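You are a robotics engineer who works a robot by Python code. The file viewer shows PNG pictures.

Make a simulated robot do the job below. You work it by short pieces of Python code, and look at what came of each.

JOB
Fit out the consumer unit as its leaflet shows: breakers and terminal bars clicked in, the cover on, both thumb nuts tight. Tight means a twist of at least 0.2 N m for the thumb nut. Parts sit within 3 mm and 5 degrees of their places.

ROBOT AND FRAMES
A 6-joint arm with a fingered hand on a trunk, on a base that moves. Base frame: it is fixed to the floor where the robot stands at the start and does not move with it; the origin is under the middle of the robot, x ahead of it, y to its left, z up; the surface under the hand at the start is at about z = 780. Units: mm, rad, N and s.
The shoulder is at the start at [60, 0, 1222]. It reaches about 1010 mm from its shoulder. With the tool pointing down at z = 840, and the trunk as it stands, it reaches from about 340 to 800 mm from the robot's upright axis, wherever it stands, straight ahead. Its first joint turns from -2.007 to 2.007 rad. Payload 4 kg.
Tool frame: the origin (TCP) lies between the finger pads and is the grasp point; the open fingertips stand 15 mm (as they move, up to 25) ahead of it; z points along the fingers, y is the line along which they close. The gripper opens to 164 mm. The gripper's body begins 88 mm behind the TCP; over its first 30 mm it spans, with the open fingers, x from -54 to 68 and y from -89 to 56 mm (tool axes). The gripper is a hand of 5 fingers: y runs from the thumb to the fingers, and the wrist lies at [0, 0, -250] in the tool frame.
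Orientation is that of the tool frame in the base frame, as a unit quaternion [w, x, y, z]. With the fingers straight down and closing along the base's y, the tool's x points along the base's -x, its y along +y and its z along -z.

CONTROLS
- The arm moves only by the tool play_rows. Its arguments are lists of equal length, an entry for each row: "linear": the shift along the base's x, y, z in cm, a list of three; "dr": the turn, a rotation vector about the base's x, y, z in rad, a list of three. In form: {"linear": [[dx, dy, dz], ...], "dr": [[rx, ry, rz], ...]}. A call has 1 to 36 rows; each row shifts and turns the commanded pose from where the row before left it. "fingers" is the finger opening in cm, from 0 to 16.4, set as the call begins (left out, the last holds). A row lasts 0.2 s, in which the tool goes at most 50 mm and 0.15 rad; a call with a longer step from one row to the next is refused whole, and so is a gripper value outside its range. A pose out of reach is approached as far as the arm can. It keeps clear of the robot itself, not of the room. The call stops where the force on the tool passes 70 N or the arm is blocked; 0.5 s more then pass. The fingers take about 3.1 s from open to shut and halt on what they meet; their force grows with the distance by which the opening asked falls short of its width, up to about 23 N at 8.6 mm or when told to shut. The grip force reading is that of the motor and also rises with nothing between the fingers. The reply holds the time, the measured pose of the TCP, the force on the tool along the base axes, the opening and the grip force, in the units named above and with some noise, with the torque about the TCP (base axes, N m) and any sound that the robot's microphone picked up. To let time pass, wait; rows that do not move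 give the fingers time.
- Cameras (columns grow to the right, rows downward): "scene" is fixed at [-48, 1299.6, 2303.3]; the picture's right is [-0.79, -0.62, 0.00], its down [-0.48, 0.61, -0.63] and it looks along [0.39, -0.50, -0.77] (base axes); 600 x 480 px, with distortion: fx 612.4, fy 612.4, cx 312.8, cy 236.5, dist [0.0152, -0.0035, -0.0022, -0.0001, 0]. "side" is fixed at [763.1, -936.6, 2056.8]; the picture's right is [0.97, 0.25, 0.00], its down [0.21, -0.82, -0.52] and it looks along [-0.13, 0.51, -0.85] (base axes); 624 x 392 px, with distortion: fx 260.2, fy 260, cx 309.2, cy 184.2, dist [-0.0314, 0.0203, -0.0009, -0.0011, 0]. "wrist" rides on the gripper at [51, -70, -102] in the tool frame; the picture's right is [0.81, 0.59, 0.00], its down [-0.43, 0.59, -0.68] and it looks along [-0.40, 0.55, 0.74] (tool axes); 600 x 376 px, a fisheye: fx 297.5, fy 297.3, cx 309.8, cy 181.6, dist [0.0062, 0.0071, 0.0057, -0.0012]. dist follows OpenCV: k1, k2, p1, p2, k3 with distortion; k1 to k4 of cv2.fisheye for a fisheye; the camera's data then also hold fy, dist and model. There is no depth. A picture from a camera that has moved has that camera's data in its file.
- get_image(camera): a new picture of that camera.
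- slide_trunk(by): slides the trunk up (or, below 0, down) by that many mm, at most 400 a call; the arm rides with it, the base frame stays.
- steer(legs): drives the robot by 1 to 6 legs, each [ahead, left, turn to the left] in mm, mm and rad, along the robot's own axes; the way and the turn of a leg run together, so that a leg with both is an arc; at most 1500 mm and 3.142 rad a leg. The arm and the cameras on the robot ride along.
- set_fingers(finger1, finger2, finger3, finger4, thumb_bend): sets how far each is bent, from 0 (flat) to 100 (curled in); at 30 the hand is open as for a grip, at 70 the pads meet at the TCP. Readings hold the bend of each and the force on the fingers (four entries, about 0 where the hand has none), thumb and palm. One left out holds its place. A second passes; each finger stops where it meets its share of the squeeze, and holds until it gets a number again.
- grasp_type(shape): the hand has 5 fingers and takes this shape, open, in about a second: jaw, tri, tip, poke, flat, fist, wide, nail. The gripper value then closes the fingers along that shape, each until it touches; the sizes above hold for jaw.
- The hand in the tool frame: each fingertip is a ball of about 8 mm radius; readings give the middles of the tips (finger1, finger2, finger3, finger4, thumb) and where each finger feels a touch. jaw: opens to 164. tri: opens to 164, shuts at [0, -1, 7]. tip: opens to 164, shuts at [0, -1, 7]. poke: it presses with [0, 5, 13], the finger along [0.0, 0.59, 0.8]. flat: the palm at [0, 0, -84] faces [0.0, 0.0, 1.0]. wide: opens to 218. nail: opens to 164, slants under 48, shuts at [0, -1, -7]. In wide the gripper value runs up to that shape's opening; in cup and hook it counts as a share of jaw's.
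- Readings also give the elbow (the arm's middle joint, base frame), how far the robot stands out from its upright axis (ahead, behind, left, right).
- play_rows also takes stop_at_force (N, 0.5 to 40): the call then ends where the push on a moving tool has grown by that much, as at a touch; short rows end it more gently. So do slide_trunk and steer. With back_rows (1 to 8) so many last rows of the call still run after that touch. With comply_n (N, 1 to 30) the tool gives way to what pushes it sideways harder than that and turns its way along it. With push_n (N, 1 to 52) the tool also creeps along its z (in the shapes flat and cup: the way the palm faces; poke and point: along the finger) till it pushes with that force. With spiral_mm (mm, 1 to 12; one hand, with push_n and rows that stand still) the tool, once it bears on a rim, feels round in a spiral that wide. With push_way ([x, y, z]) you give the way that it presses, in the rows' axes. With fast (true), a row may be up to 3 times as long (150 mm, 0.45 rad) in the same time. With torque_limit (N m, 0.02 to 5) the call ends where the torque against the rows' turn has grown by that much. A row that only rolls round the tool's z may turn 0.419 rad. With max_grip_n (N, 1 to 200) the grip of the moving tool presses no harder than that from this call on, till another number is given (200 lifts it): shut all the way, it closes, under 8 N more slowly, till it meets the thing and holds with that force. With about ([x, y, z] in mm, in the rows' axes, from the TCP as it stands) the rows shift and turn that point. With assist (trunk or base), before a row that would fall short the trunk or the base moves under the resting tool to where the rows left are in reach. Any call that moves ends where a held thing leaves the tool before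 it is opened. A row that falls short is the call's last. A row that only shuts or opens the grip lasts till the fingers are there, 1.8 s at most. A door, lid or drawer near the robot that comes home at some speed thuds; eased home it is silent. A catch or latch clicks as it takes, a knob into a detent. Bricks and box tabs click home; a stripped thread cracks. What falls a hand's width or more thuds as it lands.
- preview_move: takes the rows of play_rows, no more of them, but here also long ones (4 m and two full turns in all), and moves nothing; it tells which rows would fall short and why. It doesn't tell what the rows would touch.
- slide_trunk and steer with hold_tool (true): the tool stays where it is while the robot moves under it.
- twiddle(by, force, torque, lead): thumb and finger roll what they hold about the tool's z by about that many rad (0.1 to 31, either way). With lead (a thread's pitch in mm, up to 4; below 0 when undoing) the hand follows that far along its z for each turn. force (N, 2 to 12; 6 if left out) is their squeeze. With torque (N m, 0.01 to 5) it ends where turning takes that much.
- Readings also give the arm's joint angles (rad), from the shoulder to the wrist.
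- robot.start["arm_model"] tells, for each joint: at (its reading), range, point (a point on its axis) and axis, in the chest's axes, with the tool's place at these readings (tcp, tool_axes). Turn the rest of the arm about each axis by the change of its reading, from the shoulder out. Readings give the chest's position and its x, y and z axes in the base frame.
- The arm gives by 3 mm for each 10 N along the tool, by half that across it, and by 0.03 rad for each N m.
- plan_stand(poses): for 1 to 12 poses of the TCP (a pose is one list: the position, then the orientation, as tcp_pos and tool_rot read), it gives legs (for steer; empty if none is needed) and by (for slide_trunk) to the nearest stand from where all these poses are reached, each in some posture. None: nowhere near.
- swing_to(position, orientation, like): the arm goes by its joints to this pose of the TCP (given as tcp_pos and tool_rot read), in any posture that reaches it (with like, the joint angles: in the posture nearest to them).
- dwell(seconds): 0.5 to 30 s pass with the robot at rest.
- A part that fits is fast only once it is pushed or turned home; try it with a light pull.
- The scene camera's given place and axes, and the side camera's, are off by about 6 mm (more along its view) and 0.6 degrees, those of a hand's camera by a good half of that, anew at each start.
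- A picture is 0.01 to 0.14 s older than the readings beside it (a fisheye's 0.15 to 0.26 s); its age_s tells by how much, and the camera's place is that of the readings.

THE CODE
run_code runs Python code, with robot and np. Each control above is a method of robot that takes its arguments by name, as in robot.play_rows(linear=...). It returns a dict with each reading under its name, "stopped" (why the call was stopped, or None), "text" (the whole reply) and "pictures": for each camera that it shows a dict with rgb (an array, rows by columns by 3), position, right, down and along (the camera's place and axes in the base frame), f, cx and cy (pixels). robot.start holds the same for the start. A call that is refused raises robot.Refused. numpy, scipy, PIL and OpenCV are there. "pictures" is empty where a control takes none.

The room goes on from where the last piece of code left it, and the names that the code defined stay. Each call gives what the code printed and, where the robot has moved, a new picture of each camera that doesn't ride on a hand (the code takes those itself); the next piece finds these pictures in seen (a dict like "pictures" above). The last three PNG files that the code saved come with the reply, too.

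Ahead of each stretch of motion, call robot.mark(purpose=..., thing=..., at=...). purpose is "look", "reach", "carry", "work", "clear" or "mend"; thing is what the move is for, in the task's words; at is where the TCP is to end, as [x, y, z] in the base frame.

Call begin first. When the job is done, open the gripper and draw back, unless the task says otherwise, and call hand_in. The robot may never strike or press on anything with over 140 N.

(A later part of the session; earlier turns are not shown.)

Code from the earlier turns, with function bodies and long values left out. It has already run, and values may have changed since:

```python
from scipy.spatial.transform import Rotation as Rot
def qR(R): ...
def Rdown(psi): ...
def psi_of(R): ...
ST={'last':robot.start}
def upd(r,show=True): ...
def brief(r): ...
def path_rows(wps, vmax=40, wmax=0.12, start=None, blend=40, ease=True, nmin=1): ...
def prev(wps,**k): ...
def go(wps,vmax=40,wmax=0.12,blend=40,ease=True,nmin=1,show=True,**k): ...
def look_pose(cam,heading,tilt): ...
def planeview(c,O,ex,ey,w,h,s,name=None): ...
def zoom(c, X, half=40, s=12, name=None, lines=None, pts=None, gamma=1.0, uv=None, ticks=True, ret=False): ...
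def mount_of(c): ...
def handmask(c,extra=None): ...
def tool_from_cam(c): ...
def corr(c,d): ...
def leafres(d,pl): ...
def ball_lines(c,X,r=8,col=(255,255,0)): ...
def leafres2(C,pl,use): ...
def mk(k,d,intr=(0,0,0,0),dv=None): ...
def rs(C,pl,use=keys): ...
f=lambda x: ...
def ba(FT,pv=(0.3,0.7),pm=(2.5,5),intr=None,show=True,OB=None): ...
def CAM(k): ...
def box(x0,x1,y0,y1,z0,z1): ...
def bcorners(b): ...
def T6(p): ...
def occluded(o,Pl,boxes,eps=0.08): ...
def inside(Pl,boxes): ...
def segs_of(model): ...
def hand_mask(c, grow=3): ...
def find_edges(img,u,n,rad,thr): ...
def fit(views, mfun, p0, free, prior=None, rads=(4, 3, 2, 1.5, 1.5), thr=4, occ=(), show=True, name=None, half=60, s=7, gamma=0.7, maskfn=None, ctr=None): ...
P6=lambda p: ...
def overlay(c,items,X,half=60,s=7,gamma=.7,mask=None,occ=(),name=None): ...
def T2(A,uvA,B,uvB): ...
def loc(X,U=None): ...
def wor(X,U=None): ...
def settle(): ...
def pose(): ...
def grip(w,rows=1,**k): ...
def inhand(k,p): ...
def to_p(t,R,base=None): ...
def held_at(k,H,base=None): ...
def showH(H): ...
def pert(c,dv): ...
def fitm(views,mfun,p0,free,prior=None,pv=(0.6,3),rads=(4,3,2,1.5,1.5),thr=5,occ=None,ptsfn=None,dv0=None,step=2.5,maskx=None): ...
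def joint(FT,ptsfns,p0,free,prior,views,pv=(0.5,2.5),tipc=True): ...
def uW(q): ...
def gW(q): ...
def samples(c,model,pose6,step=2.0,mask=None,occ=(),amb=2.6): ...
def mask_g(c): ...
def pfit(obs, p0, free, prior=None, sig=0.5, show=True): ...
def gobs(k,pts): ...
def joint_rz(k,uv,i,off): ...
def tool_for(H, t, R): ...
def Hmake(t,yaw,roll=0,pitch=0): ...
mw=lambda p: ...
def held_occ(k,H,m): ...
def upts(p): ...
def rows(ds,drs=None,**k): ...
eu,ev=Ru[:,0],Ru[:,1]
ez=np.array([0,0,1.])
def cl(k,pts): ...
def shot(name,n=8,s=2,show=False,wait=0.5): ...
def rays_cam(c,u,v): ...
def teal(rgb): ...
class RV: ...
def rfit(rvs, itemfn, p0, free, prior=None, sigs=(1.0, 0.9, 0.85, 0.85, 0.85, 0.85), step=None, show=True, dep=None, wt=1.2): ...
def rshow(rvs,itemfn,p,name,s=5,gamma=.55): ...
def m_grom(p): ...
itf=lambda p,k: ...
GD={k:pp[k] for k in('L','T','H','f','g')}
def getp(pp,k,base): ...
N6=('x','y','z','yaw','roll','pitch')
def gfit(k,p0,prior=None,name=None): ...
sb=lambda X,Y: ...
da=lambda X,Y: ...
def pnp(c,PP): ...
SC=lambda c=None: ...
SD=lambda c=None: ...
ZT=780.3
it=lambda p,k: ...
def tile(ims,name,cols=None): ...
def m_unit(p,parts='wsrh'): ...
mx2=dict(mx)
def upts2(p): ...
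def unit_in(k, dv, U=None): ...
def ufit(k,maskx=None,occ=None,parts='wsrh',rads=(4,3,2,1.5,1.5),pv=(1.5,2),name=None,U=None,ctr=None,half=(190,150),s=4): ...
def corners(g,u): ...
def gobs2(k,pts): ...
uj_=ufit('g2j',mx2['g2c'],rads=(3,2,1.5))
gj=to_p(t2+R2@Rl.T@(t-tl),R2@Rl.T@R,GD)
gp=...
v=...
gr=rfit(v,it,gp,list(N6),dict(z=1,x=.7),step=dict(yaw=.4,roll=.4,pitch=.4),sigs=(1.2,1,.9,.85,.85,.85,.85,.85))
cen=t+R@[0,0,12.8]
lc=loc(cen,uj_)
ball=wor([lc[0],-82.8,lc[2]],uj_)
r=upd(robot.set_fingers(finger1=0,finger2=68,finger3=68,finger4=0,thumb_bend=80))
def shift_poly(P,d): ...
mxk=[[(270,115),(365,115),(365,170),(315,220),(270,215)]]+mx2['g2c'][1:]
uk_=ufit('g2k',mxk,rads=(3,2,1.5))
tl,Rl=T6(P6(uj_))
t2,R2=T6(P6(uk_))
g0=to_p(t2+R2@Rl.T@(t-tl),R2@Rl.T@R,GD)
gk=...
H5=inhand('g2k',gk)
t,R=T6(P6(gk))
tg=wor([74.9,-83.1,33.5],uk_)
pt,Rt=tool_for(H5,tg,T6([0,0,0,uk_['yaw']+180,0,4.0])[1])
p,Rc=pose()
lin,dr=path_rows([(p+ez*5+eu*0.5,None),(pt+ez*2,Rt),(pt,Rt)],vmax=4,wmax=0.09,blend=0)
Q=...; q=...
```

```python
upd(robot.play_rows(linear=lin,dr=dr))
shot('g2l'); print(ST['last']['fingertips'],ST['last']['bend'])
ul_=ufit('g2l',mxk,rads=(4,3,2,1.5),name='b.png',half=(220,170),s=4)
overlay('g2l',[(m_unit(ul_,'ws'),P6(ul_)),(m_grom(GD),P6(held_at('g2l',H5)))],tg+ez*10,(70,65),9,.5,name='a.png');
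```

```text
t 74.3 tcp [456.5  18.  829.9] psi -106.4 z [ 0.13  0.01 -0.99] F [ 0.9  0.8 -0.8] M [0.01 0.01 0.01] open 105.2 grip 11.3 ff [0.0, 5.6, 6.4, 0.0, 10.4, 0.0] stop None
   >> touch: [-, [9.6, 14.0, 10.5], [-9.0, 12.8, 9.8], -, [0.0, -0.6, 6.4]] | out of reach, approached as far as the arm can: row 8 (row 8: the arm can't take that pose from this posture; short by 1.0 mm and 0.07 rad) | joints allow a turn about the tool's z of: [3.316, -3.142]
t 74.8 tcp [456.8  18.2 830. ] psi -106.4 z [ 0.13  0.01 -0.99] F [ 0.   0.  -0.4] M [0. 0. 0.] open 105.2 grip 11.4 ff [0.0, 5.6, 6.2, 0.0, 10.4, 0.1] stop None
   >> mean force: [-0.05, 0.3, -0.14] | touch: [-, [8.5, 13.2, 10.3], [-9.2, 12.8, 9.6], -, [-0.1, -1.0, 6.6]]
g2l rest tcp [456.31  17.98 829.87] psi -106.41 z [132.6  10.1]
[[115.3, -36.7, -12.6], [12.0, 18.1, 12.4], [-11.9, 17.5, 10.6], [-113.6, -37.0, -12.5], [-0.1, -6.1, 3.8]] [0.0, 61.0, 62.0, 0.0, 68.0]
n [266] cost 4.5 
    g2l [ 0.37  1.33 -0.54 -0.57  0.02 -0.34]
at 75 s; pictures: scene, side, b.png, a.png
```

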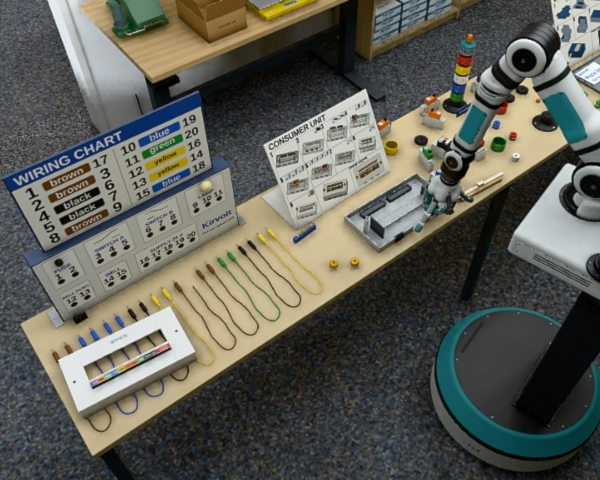

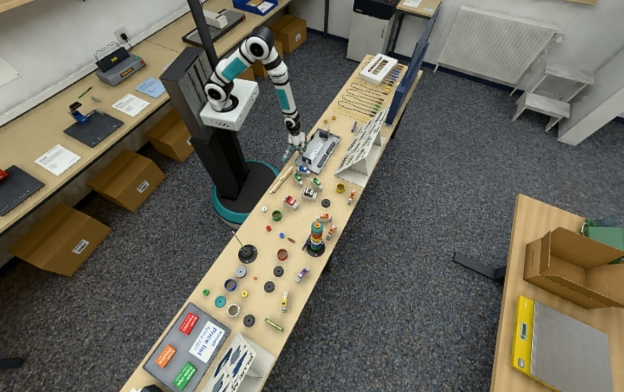

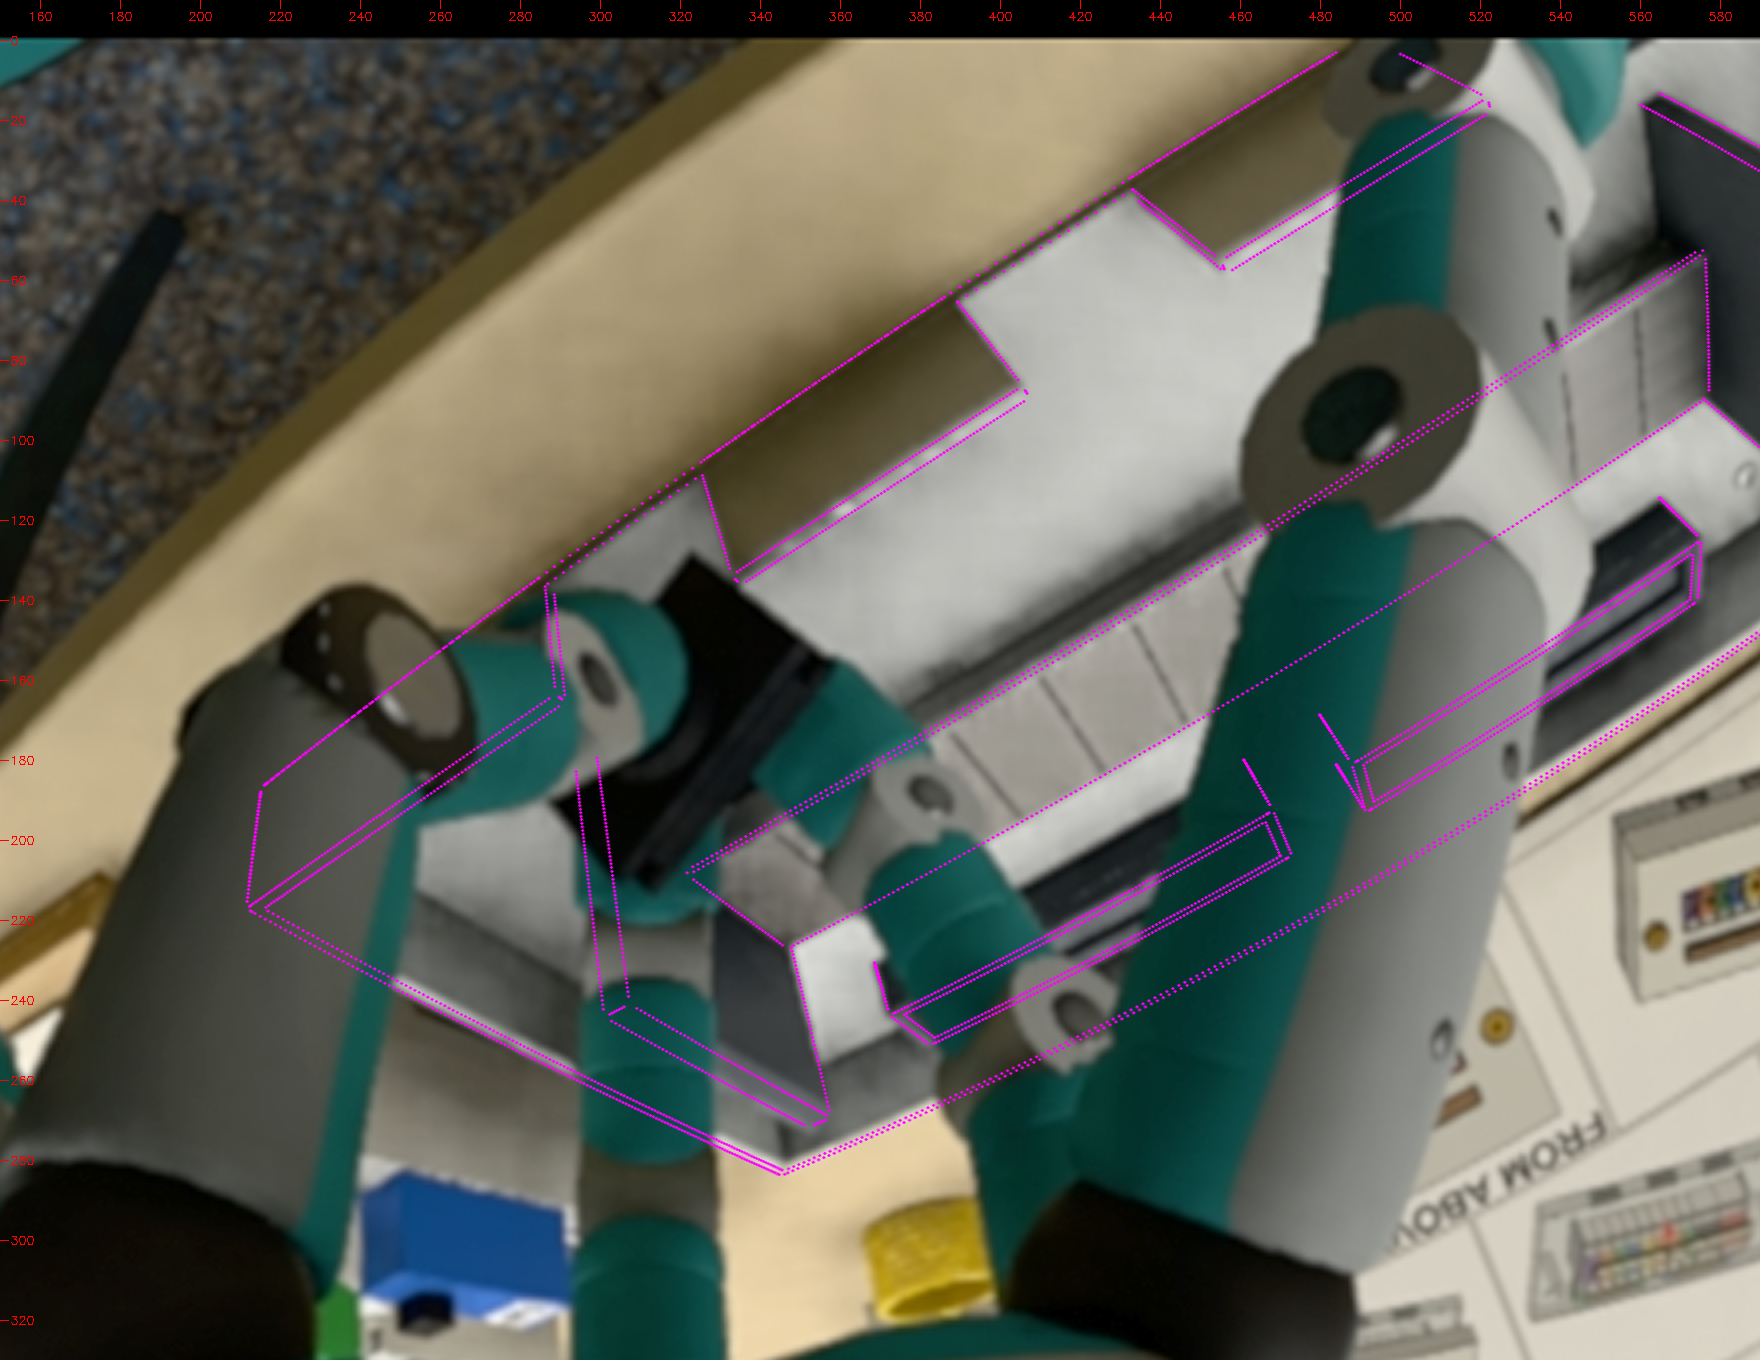

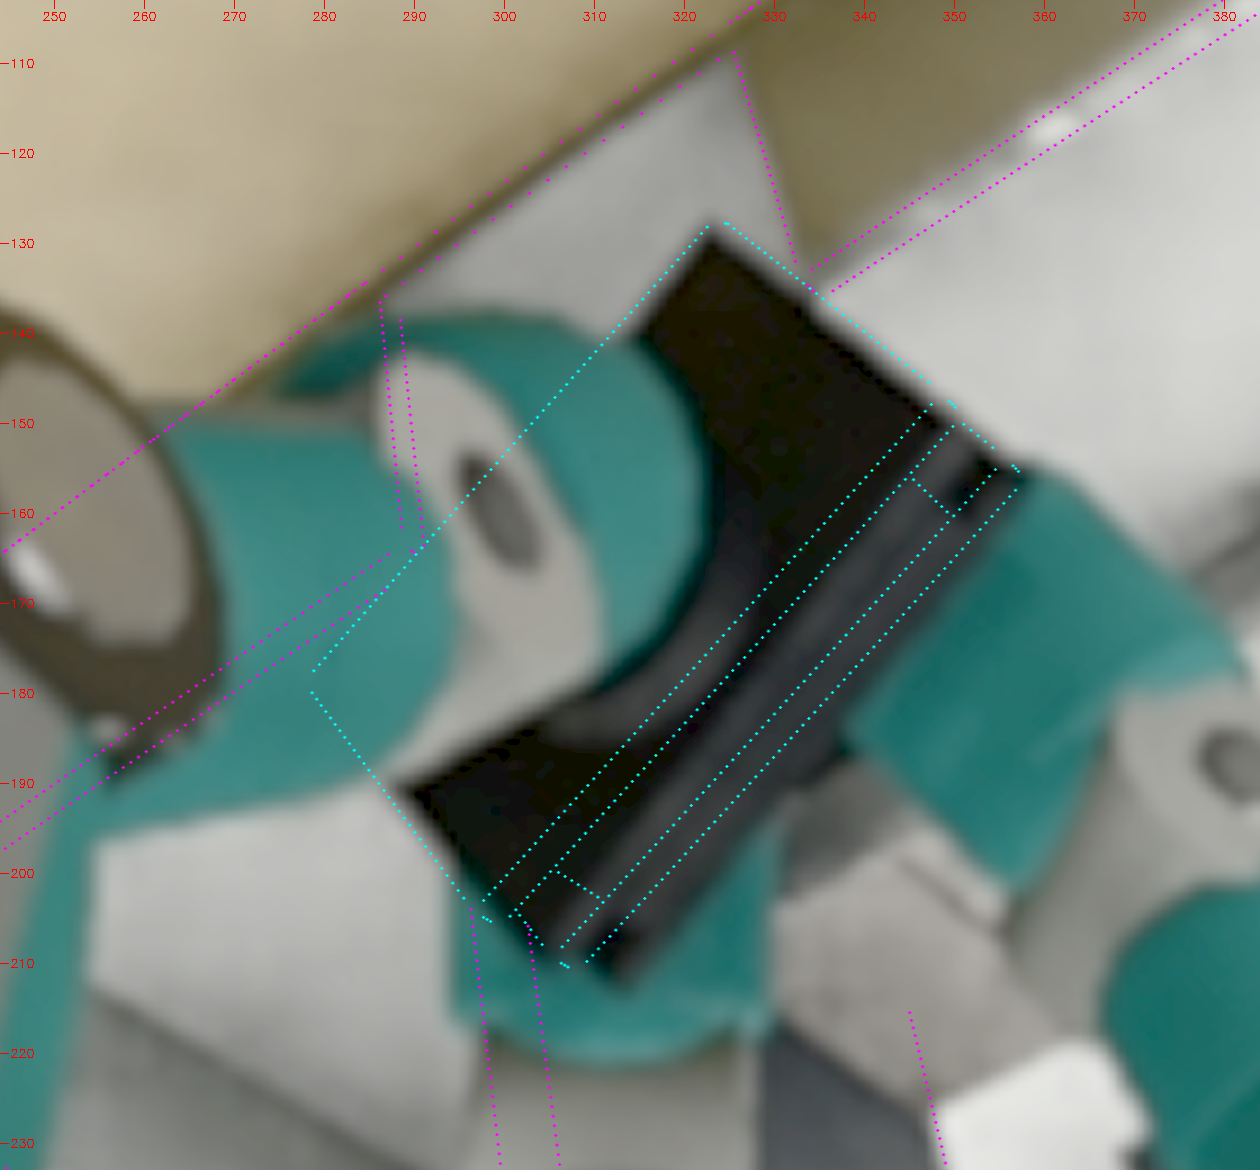

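```python
print(ST['last']['joint angles'])
gl=pfit(gobs2('g2l',dict(nbR=(322.7,127.5),ntR=(350,150.5),ftR=(358.7,156),ftL=(314,213.7),ntL=(304.5,209.5))),held_at('g2l',H5,GD),list(N6),dict(x=1.5,y=2,z=1.5,yaw=8,roll=12,pitch=8)); H6=inhand('g2l',gl); showH(H6); print(corners(gl,ul_))
t,R=T6(P6(gl)); print('near normal in unit frame',(R[:,1]@T6(P6(ul_))[1]),'in tool',H6[1][:,1],'up in tool',H6[1][:,2])
overlay('g2l',[(m_grom(GD),P6(gl))],tg+ez*10,(60,60),9,.45,name='a.png');
# set-down pose: plate vertical, pitch left as it comes
ps=np.array([668,300,0.])
for pit in (28,22,15):
    Rg_=T6([0,0,0,88,3,pit])[1]; pt,Rt=tool_for(H6,[ps[0],ps[1],ZT+18.3*np.sin(np.radians(pit))],Rg_)
    print(pit,pt,Rt[:,2],psi_of(Rt),'tips',[(pt+Rt@np.array(t_)).round(0).tolist() for t_ in ST['last']['fingertips']])
```

```text
[-0.042, 0.688, 0.0, 2.279, 0.152, 0.04, 0.175]
pfit x=460.86(0.49) y=11.93(0.43) z=811.18(0.53) yaw=84.05(0.94) roll=16.07(1.10) pitch=21.27(0.99) res [-0.7, 0.2, 0.2, -0.4, 0.5, 0.7, 0.6, -0.6, -0.8, 0.1]
in hand t [-5.42  3.7  19.06] rot(deg) [-166.67   24.21   22.44]
[[ 66.24 -84.55  25.68]
 [ 92.16 -80.8   35.86]]
near normal in unit frame [ 0.04 -0.97  0.26] in tool [-0.06 -0.92 -0.38] up in tool [ 0.43  0.32 -0.84]
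28 [658.83 307.24 805.33] [ 0.33 -0.08 -0.94] -95.73672295223933 tips [[634.0, 426.0, 800.0], [681.0, 316.0, 799.0], [677.0, 293.0, 802.0], [607.0, 199.0, 809.0], [654.0, 307.0, 800.0]]
22 [658.77 305.48 804.22] [ 0.34  0.02 -0.94] -97.8597153363998 tips [[634.0, 424.0, 811.0], [681.0, 315.0, 799.0], [677.0, 292.0, 799.0], [607.0, 197.0, 797.0], [654.0, 306.0, 799.0]]
15 [658.7  303.37 802.61] [ 0.34  0.13 -0.93] -100.23459524052917 tips [[633.0, 420.0, 824.0], [681.0, 314.0, 799.0], [677.0, 290.0, 796.0], [607.0, 197.0, 782.0], [654.0, 305.0, 797.0]]
at 75 s; pictures: a.png
```

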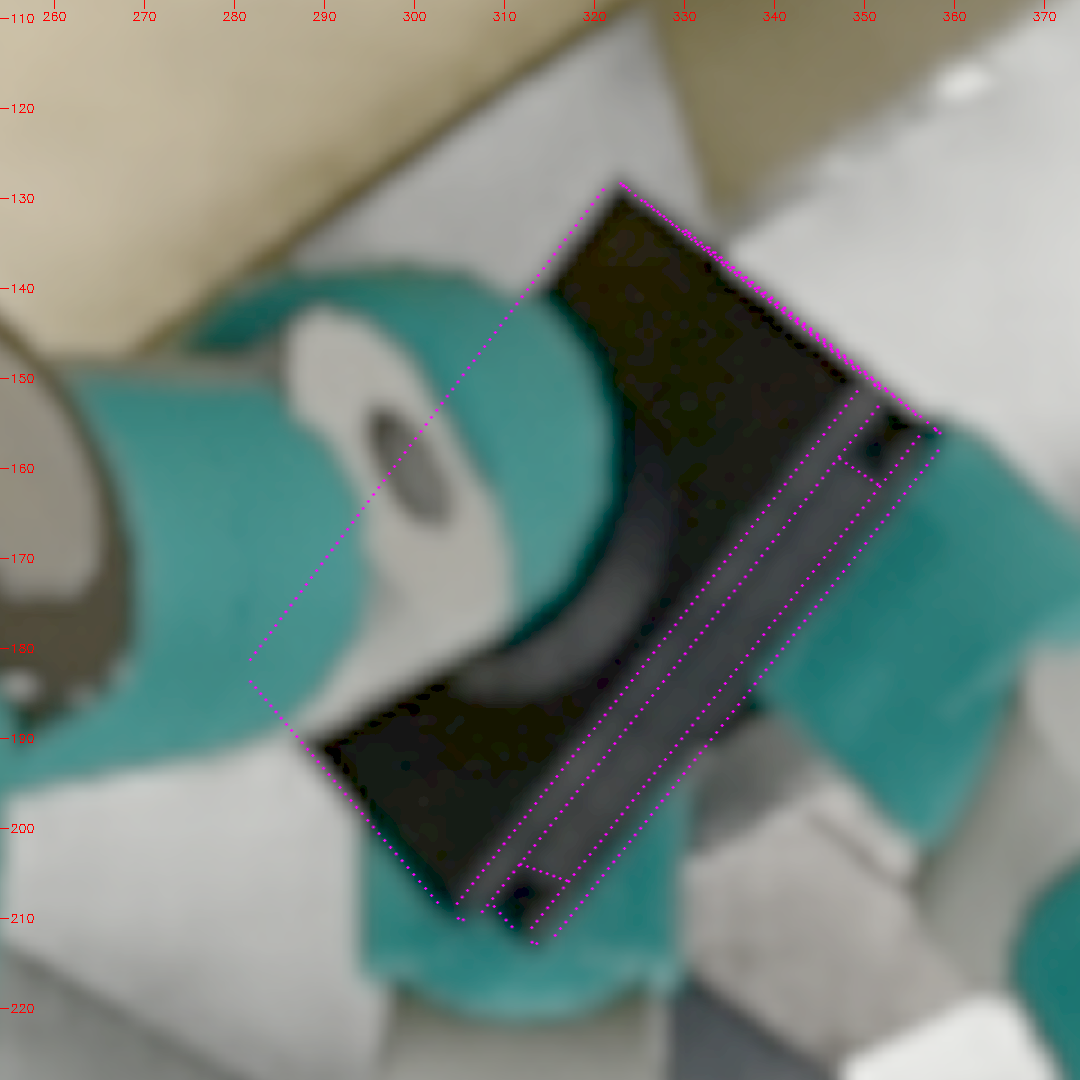

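```python
ps=np.array([698,362.]); Rg_=T6([0,0,0,88,3,25])[1]
pt,Rt=tool_for(H6,[ps[0],ps[1],ZT+18.3*np.sin(np.radians(25))+5],Rg_); p,Rc=pose()
robot.mark(purpose='mend',thing='grommet',at=pt.tolist())
wp=[(p+ez*35+ev*5,None),([520,90,900],None),([660,330,900],Rt),(pt+ez*25,Rt),(pt,Rt)]
lin,dr=path_rows(wp,vmax=35,blend=20); r=robot.preview_move(linear=lin,dr=dr); print(r['text'])
if 'every row is in reach' in r['text']:
    go(wp,vmax=35,blend=20); shot('g2m'); print(ST['last']['fingertips'])
    overlay('g2m',[(m_grom(GD),P6(held_at('g2m',H6)))],P6(held_at('g2m',H6))[:3],(90,70),7,.5,name='a.png');
```

```text
every row is in reach
fingertips at the last pose, as now bent (base frame): [[664.0, 487.0, 812.0], [712.0, 378.0, 805.0], [708.0, 355.0, 805.0], [639.0, 260.0, 807.0], [686.0, 369.0, 804.0]]
t 78.7 tcp [691.9 368.3 810.8] psi -96.9 z [ 0.33 -0.02 -0.94] F [-0.1 -0.3  0.6] M [ 0.02 -0.02 -0.01] open 105.3 grip 10.4 ff [0.1, 5.6, 6.4, 0.1, 10.3, 0.0] stop None
   >> touch: [-, [9.4, 14.0, 11.1], [-8.2, 13.1, 9.6], -, [-0.7, -1.1, 5.9]] | joints allow a turn about the tool's z of: [1.92, -4.014]
t 79.2 tcp [692.1 368.7 810.3] psi -96.9 z [ 0.33 -0.02 -0.94] F [ 0.9 -0.1 -0.8] M [ 0.01 -0.01  0.01] open 105.3 grip 11.7 ff [0.0, 5.6, 6.3, 0.0, 10.4, 0.0] stop None
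   >> mean force: [-0.4, -0.39, -0.07] | touch: [-, [8.6, 14.2, 9.8], [-9.0, 13.2, 10.8], -, [0.2, -1.3, 6.1]]
g2m rest tcp [689.38 369.83 810.34] psi -96.91 z [330.5 -18.7]
[[115.3, -36.7, -12.6], [12.0, 18.1, 12.4], [-11.9, 17.5, 10.6], [-113.6, -37.0, -12.5], [-0.1, -6.1, 3.8]]
at 79 s; pictures: scene, side, a.png
```

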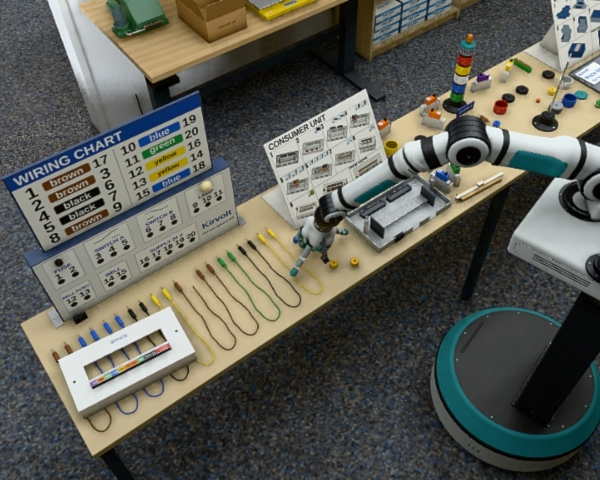

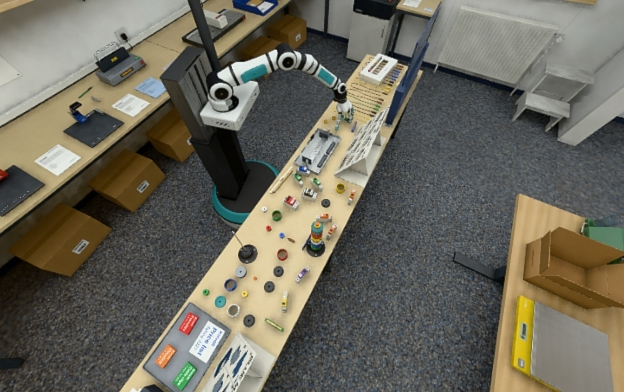

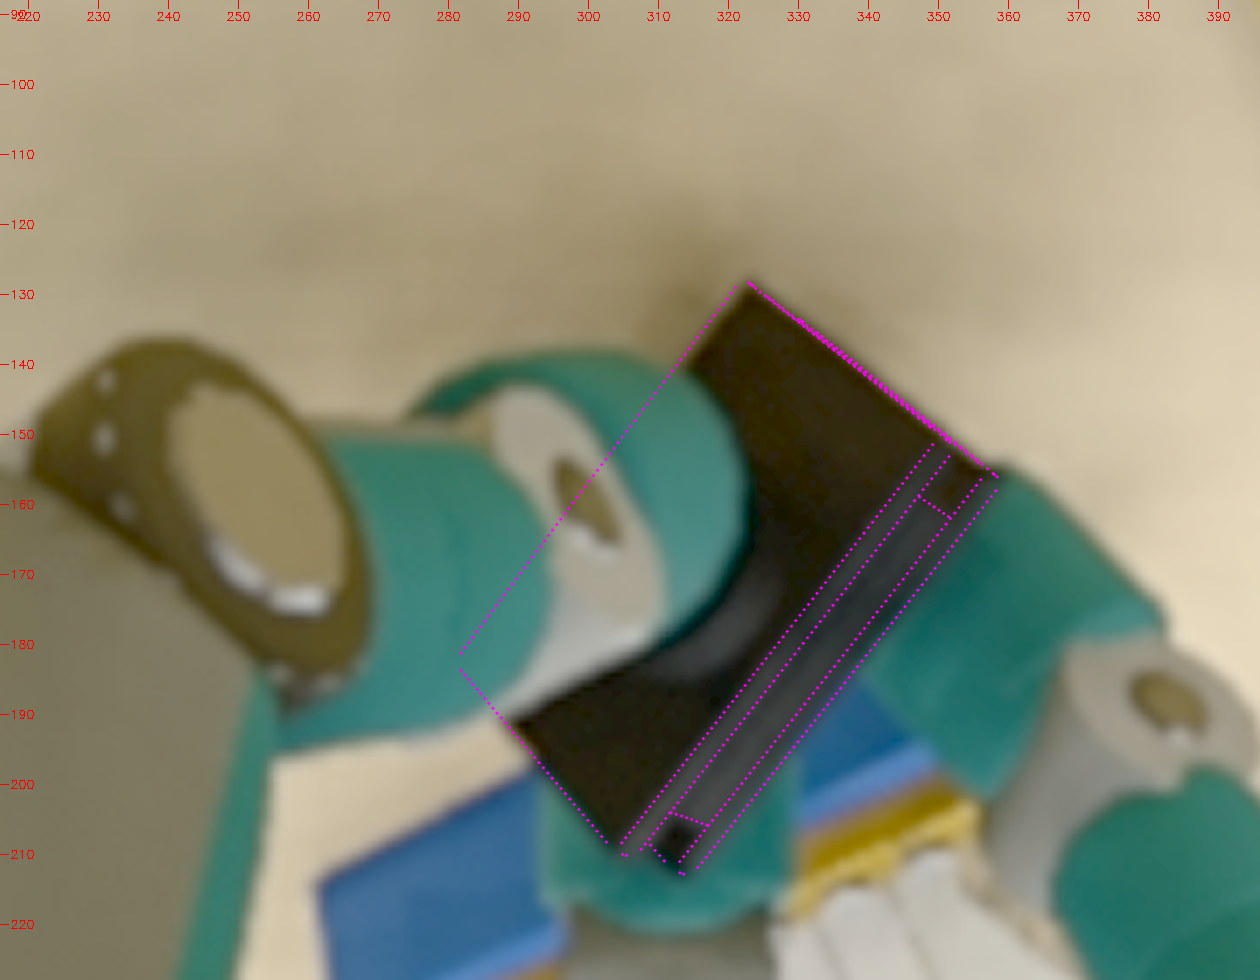

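```python
ey_=np.array([np.cos(np.radians(88)),np.sin(np.radians(88)),0])
r=rows([-ez*1.5]*6,stop_at_force=2.5)
r=rows([-ez*1.6-ey_*1.4,-ez*1.6-ey_*1.3,-ez*1.7-ey_*1.2,-ez*1.7-ey_*1.1,-ez*1.5-ey_*0.9],stop_at_force=12)
shot('g2n'); print(ST['last']['fingertips'])
zoom(CAM('g2n'),None,(70,60),9,'a.png',uv=(315,165),gamma=.5);
```

```text
t 81.0 tcp [691.2 370.3 804.6] psi -96.9 z [ 0.33 -0.02 -0.94] F [-0.4 -0.4  0. ] M [-0.02 -0.01 -0.02] open 105.3 grip 12.1 ff [0.0, 5.6, 6.8, 0.1, 10.6, 0.1] stop stopped in row 6: the force on the tool changed by as much as was asked; the commanded pose now lies on the row's line, as far along as the tool got
   >> touch: [-, [8.7, 13.7, 9.3], [-9.3, 13.8, 11.0], -, [-0.1, -0.2, 6.2]] | joints allow a turn about the tool's z of: [1.92, -4.014] | stopped in row 6: the force on the tool changed by as much as was asked; the commanded pose now lies on the row's line, as far along as the tool got
t 82.5 tcp [690.6 362.8 799.8] psi -96.9 z [ 0.33 -0.01 -0.94] F [-2.3  0.8  2.5] M [0.12 0.   0.05] open 105.3 grip 12.7 ff [0.0, 5.3, 7.5, 0.0, 12.7, 0.0] stop None
   >> touch: [-, [8.1, 14.9, 11.0], [-9.6, 14.3, 9.8], -, [-0.4, 0.7, 3.9]] | joints allow a turn about the tool's z of: [1.92, -4.014]
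t 83.0 tcp [690.6 362.7 799.8] psi -96.9 z [ 0.33 -0.01 -0.94] F [-1.7  1.   4.1] M [0.06 0.   0.03] open 105.3 grip 12.6 ff [0.0, 5.3, 7.5, 0.1, 12.8, 0.0] stop None
   >> mean force: [-1.39, 1.44, 3.63] | touch: [-, [9.3, 14.7, 11.1], [-10.3, 13.7, 10.0], -, [0.4, 1.2, 4.6]]
g2n rest tcp [689.47 363.13 796.2 ] psi -96.79 z [333.3 -16. ]
[[115.3, -36.7, -12.6], [12.7, 19.0, 12.2], [-12.4, 18.1, 11.9], [-113.6, -37.0, -12.5], [0.5, -3.9, 2.7]]
a.png origin (245, 105) scale 9
at 83 s; pictures: scene, side, a.png
```

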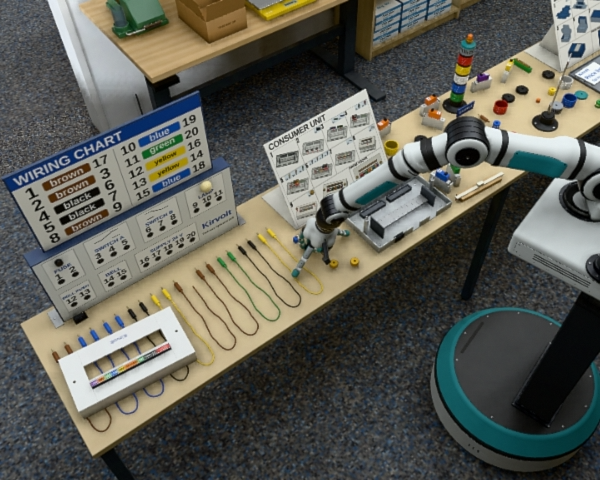

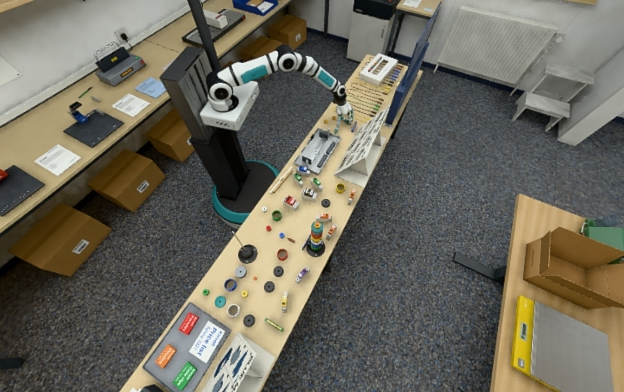

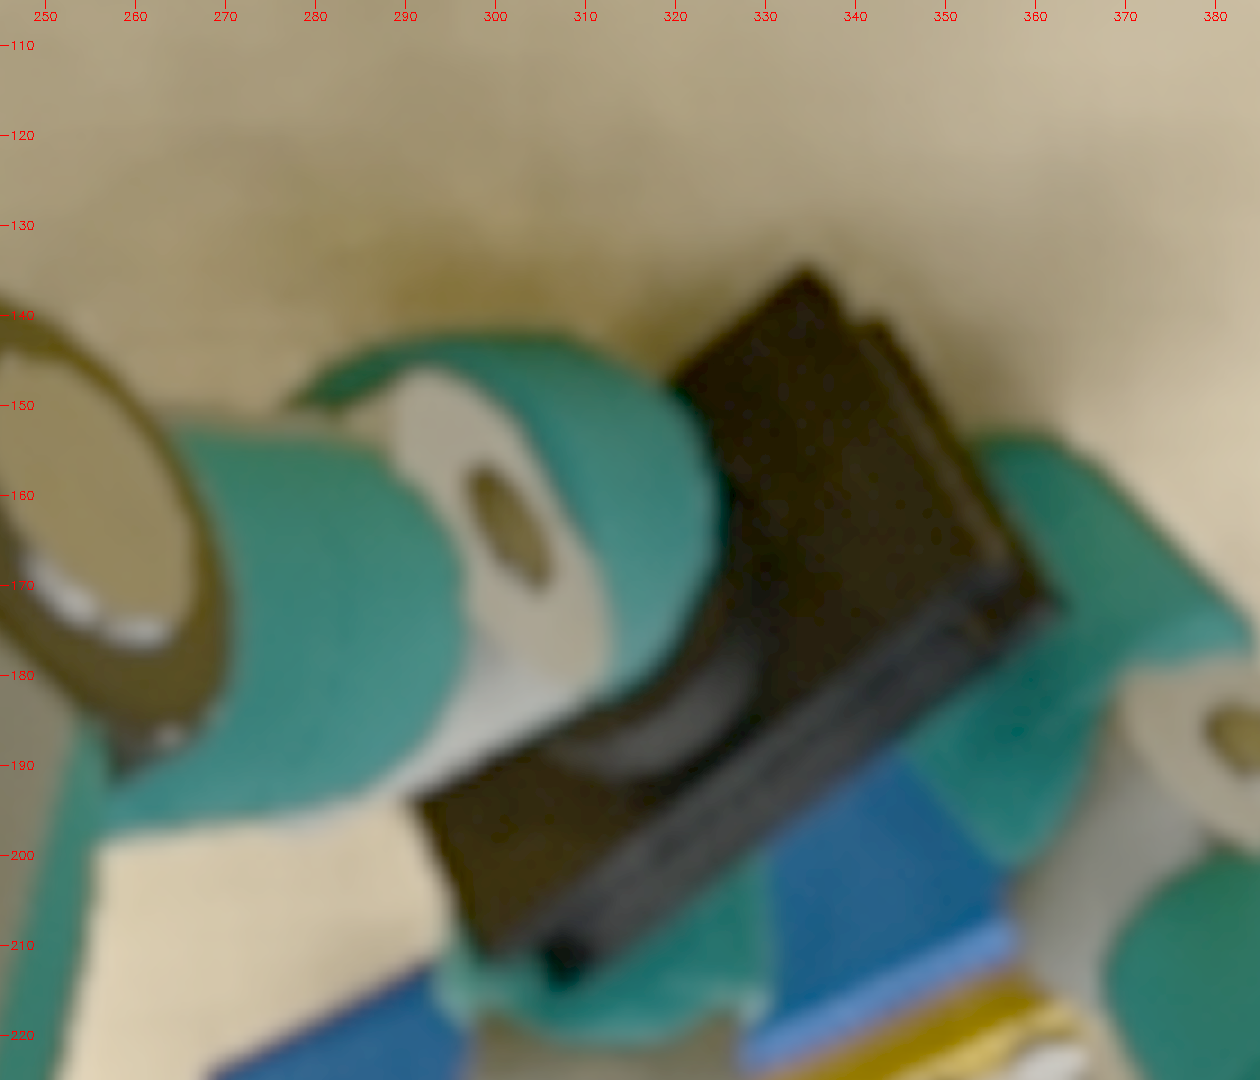

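```python
gn=pfit(gobs2('g2n',dict(nbR=(334.7,133.5),fbRi=(343,140),ftR=(363.7,172.5),ftL=(307,215.8),ntL=(299.3,212))),dict(held_at('g2n',H6,GD),pitch=8),list(N6),dict(x=3,y=4,z=4,yaw=10,roll=15,pitch=15)); H7=inhand('g2n',gn); showH(H7)
t,R=T6(P6(gn)); print(R[:,1],R[:,2])
overlay('g2n',[(m_grom(GD),P6(gn))],t+ez*10,(60,60),9,.45,name='a.png');
```

```text
pfit x=700.34(0.65) y=360.02(0.36) z=781.46(0.44) yaw=84.20(1.49) roll=0.73(1.41) pitch=10.37(0.87) res [0.5, 0.4, -1.3, -0.2, 0.7, 0.4, 1.4, 0.0, -1.4, -0.6]
in hand t [-2.22  5.63 17.56] rot(deg) [-175.57   20.56   10.78]
[-0.99  0.1   0.01] [0.03 0.18 0.98]
at 83 s; pictures: a.png
```

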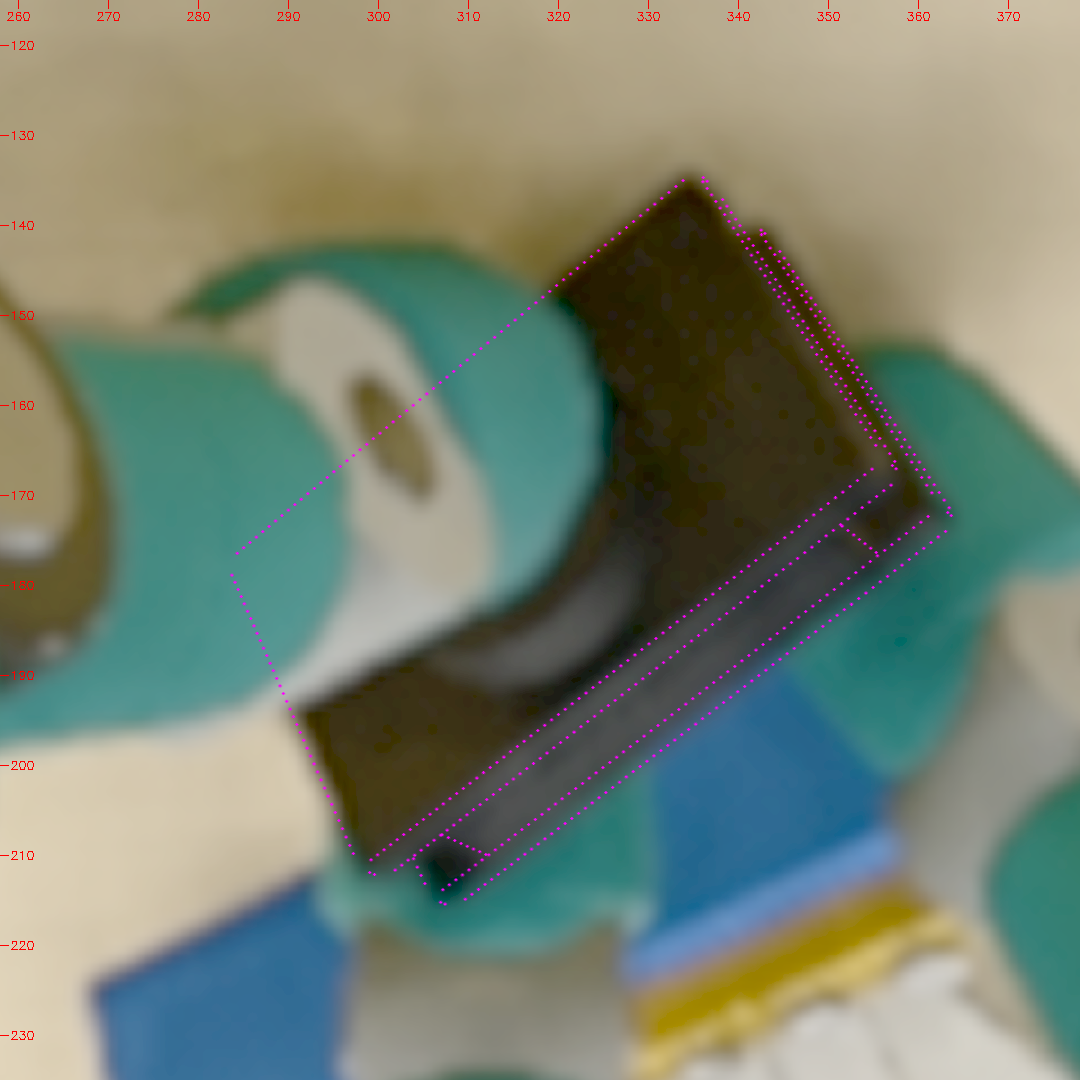

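```python
import inspect
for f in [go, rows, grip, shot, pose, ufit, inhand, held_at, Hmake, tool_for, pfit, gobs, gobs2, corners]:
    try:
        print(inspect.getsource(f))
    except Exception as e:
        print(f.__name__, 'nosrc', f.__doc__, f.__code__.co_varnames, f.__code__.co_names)
print(gn); showH(H7)
shot('g2o', show=True, wait=0)
```

```text
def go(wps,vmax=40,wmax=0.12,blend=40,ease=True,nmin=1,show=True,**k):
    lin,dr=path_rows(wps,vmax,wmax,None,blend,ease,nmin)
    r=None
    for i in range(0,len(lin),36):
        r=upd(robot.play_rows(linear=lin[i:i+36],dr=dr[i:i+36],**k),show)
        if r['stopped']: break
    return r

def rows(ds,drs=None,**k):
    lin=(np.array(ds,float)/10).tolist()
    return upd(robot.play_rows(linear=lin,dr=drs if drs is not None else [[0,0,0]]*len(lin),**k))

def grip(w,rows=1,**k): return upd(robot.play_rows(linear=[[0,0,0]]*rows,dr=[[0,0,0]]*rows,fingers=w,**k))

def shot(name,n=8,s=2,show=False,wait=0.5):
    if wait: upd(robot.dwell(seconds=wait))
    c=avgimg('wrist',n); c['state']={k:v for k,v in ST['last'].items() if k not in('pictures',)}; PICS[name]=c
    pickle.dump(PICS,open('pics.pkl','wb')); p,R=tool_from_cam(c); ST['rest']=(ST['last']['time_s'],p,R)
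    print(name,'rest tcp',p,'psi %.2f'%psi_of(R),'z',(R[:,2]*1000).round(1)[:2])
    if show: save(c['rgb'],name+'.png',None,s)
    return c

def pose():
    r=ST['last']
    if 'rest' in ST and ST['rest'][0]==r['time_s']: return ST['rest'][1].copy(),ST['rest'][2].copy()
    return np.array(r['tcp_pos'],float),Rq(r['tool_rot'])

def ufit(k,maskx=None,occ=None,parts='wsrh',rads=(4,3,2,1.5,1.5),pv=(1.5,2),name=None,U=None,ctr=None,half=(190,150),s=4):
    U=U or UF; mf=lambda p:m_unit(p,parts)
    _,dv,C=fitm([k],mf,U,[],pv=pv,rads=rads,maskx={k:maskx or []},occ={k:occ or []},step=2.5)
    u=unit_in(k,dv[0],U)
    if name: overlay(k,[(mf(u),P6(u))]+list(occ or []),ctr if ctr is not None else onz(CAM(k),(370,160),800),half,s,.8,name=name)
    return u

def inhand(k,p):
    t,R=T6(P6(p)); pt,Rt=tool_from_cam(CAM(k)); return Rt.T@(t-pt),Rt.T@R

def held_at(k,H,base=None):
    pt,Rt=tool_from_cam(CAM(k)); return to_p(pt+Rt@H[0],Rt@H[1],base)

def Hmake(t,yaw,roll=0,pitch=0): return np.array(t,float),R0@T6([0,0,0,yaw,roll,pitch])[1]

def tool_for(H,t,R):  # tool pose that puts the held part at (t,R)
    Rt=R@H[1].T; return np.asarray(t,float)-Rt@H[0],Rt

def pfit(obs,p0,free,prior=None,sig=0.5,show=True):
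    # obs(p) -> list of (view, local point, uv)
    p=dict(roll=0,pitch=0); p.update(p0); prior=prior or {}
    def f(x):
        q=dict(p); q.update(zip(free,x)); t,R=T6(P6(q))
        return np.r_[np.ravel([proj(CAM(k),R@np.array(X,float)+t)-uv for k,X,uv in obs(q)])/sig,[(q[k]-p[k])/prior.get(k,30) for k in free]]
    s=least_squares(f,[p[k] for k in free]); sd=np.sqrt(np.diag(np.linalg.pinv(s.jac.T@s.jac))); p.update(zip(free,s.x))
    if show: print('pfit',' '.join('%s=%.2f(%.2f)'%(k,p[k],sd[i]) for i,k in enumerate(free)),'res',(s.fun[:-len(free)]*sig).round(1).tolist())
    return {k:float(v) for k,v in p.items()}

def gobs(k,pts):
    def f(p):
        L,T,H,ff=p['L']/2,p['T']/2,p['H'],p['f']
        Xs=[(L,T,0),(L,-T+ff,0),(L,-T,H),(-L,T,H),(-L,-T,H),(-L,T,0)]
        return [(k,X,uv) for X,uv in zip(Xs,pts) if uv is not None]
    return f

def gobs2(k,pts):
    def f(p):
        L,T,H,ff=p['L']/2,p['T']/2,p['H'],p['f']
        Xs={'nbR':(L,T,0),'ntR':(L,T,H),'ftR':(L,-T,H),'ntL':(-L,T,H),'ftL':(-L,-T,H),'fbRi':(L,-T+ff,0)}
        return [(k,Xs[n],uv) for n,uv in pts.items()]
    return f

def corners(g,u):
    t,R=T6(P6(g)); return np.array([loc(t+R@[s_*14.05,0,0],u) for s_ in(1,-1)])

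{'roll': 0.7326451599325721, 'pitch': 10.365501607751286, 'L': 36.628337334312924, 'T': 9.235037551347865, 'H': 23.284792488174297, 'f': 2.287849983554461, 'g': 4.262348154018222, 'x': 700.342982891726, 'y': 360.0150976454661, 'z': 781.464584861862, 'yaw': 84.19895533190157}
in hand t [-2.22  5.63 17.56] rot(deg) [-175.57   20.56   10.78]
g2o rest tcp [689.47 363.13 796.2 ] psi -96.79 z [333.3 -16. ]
at 83 s; pictures: g2o.png
```

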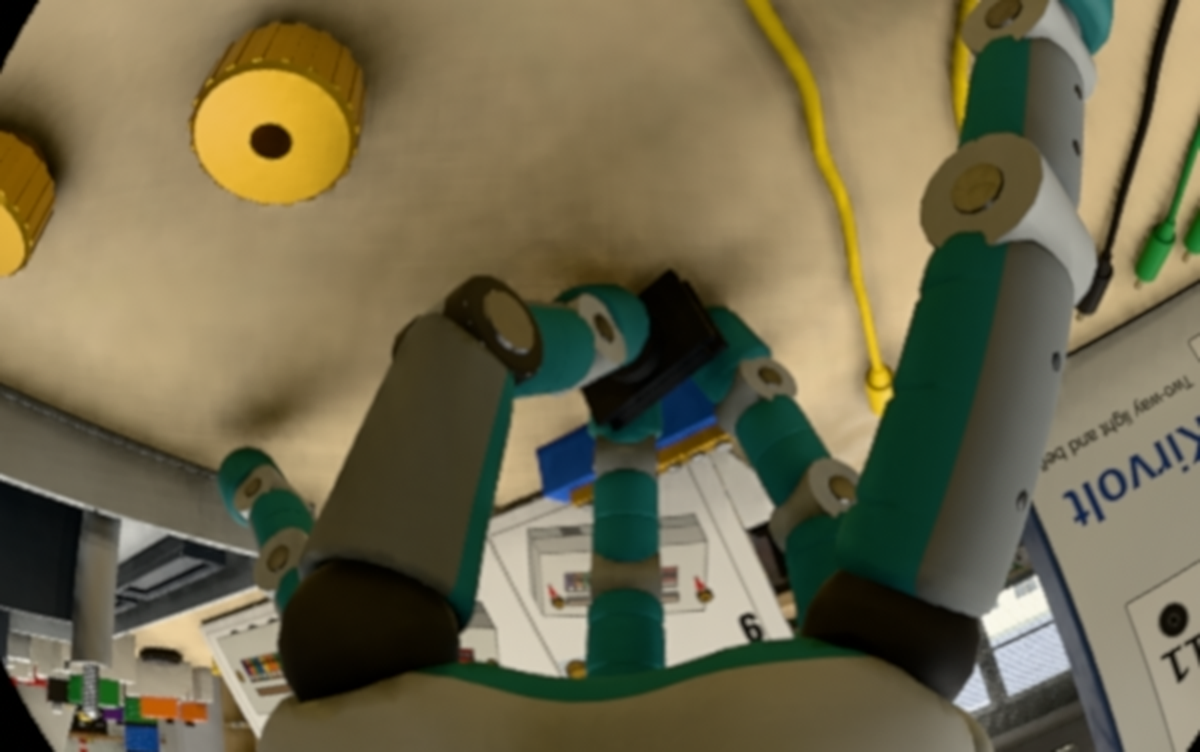

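```python
robot.mark(purpose='mend', thing='grommet 2: square new grip', at=[701,360,804])
r=grip(3.8,rows=2)
print(r['fingertips'], r['shape'] if 'shape' in r else '')
shot('g2p',show=True)
```

```text
t 85.1 tcp [691.9 363.2 802.6] psi -96.8 z [ 0.33 -0.02 -0.94] F [ 4.1 -2.4 10.4] M [-0.05  0.19  0.04] open 39.9 grip 0.2 ff [0.0, 0.1, 0.0, 0.0, 10.5, 0.0] stop None
   >> mean force: [1.2, -0.09, 4.38] | touch: [-, -, -, -, [-3.9, -27.0, 14.4]] | joints allow a turn about the tool's z of: [1.92, -4.014]
[[111.9, -36.0, -10.2], [15.8, 21.8, 6.4], [-16.2, 22.5, 6.7], [-113.2, -36.9, -10.8], [-0.3, -25.6, 5.6]] tip
t 85.6 tcp [692.4 362.1 804. ] psi -96.8 z [ 0.33 -0.02 -0.94] F [ 3.7 -2.  12.6] M [-0.07  0.22  0.09] open 37.5 grip 0.0 ff [0.0, 0.0, 0.1, 0.0, 13.0, 0.0] stop None
   >> mean force: [3.63, -2.15, 11.94] | touch: [-, -, -, -, [-3.9, -27.5, 15.2]]
g2p rest tcp [692.65 362.34 802.56] psi -96.86 z [330.4 -17.2]
at 86 s; pictures: scene, side, g2p.png
```

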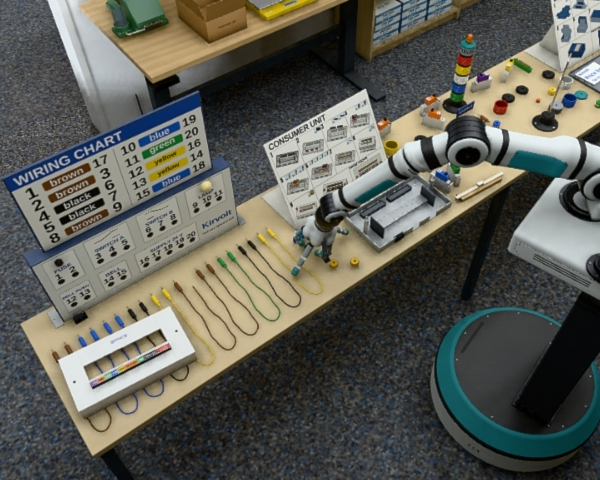

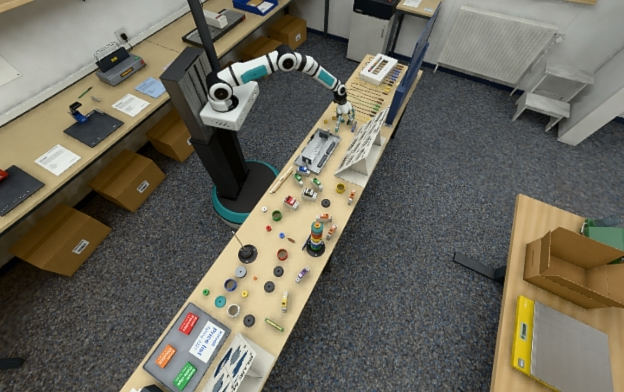

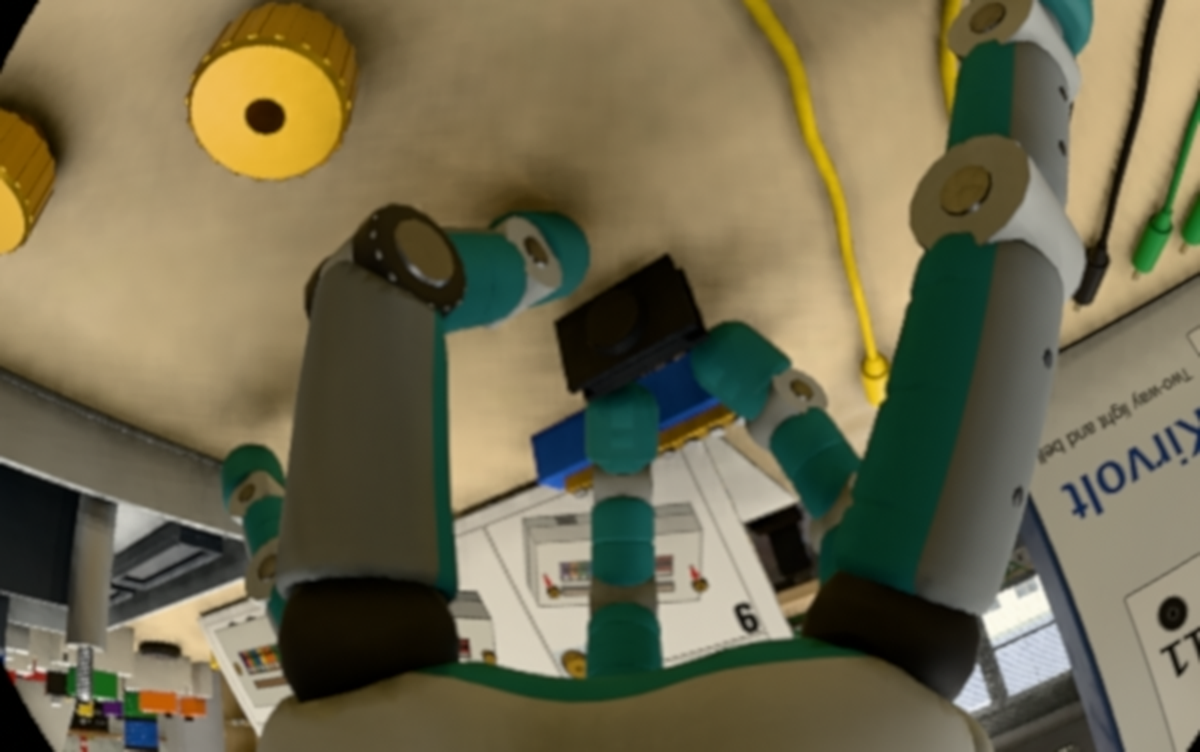

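```python
g0=dict(gn); g0.update(roll=0,pitch=0,z=ZT)
overlay('g2p',[(m_grom(g0),P6(g0))],[700,360,790],45,12,0.45,name='a.png')
zoom(CAM('g2p'),[700,360,790],45,12,'b.png',gamma=0.45)
```

```text
b.png origin (266, 115) scale 12
at 86 s; pictures: a.png, b.png
```

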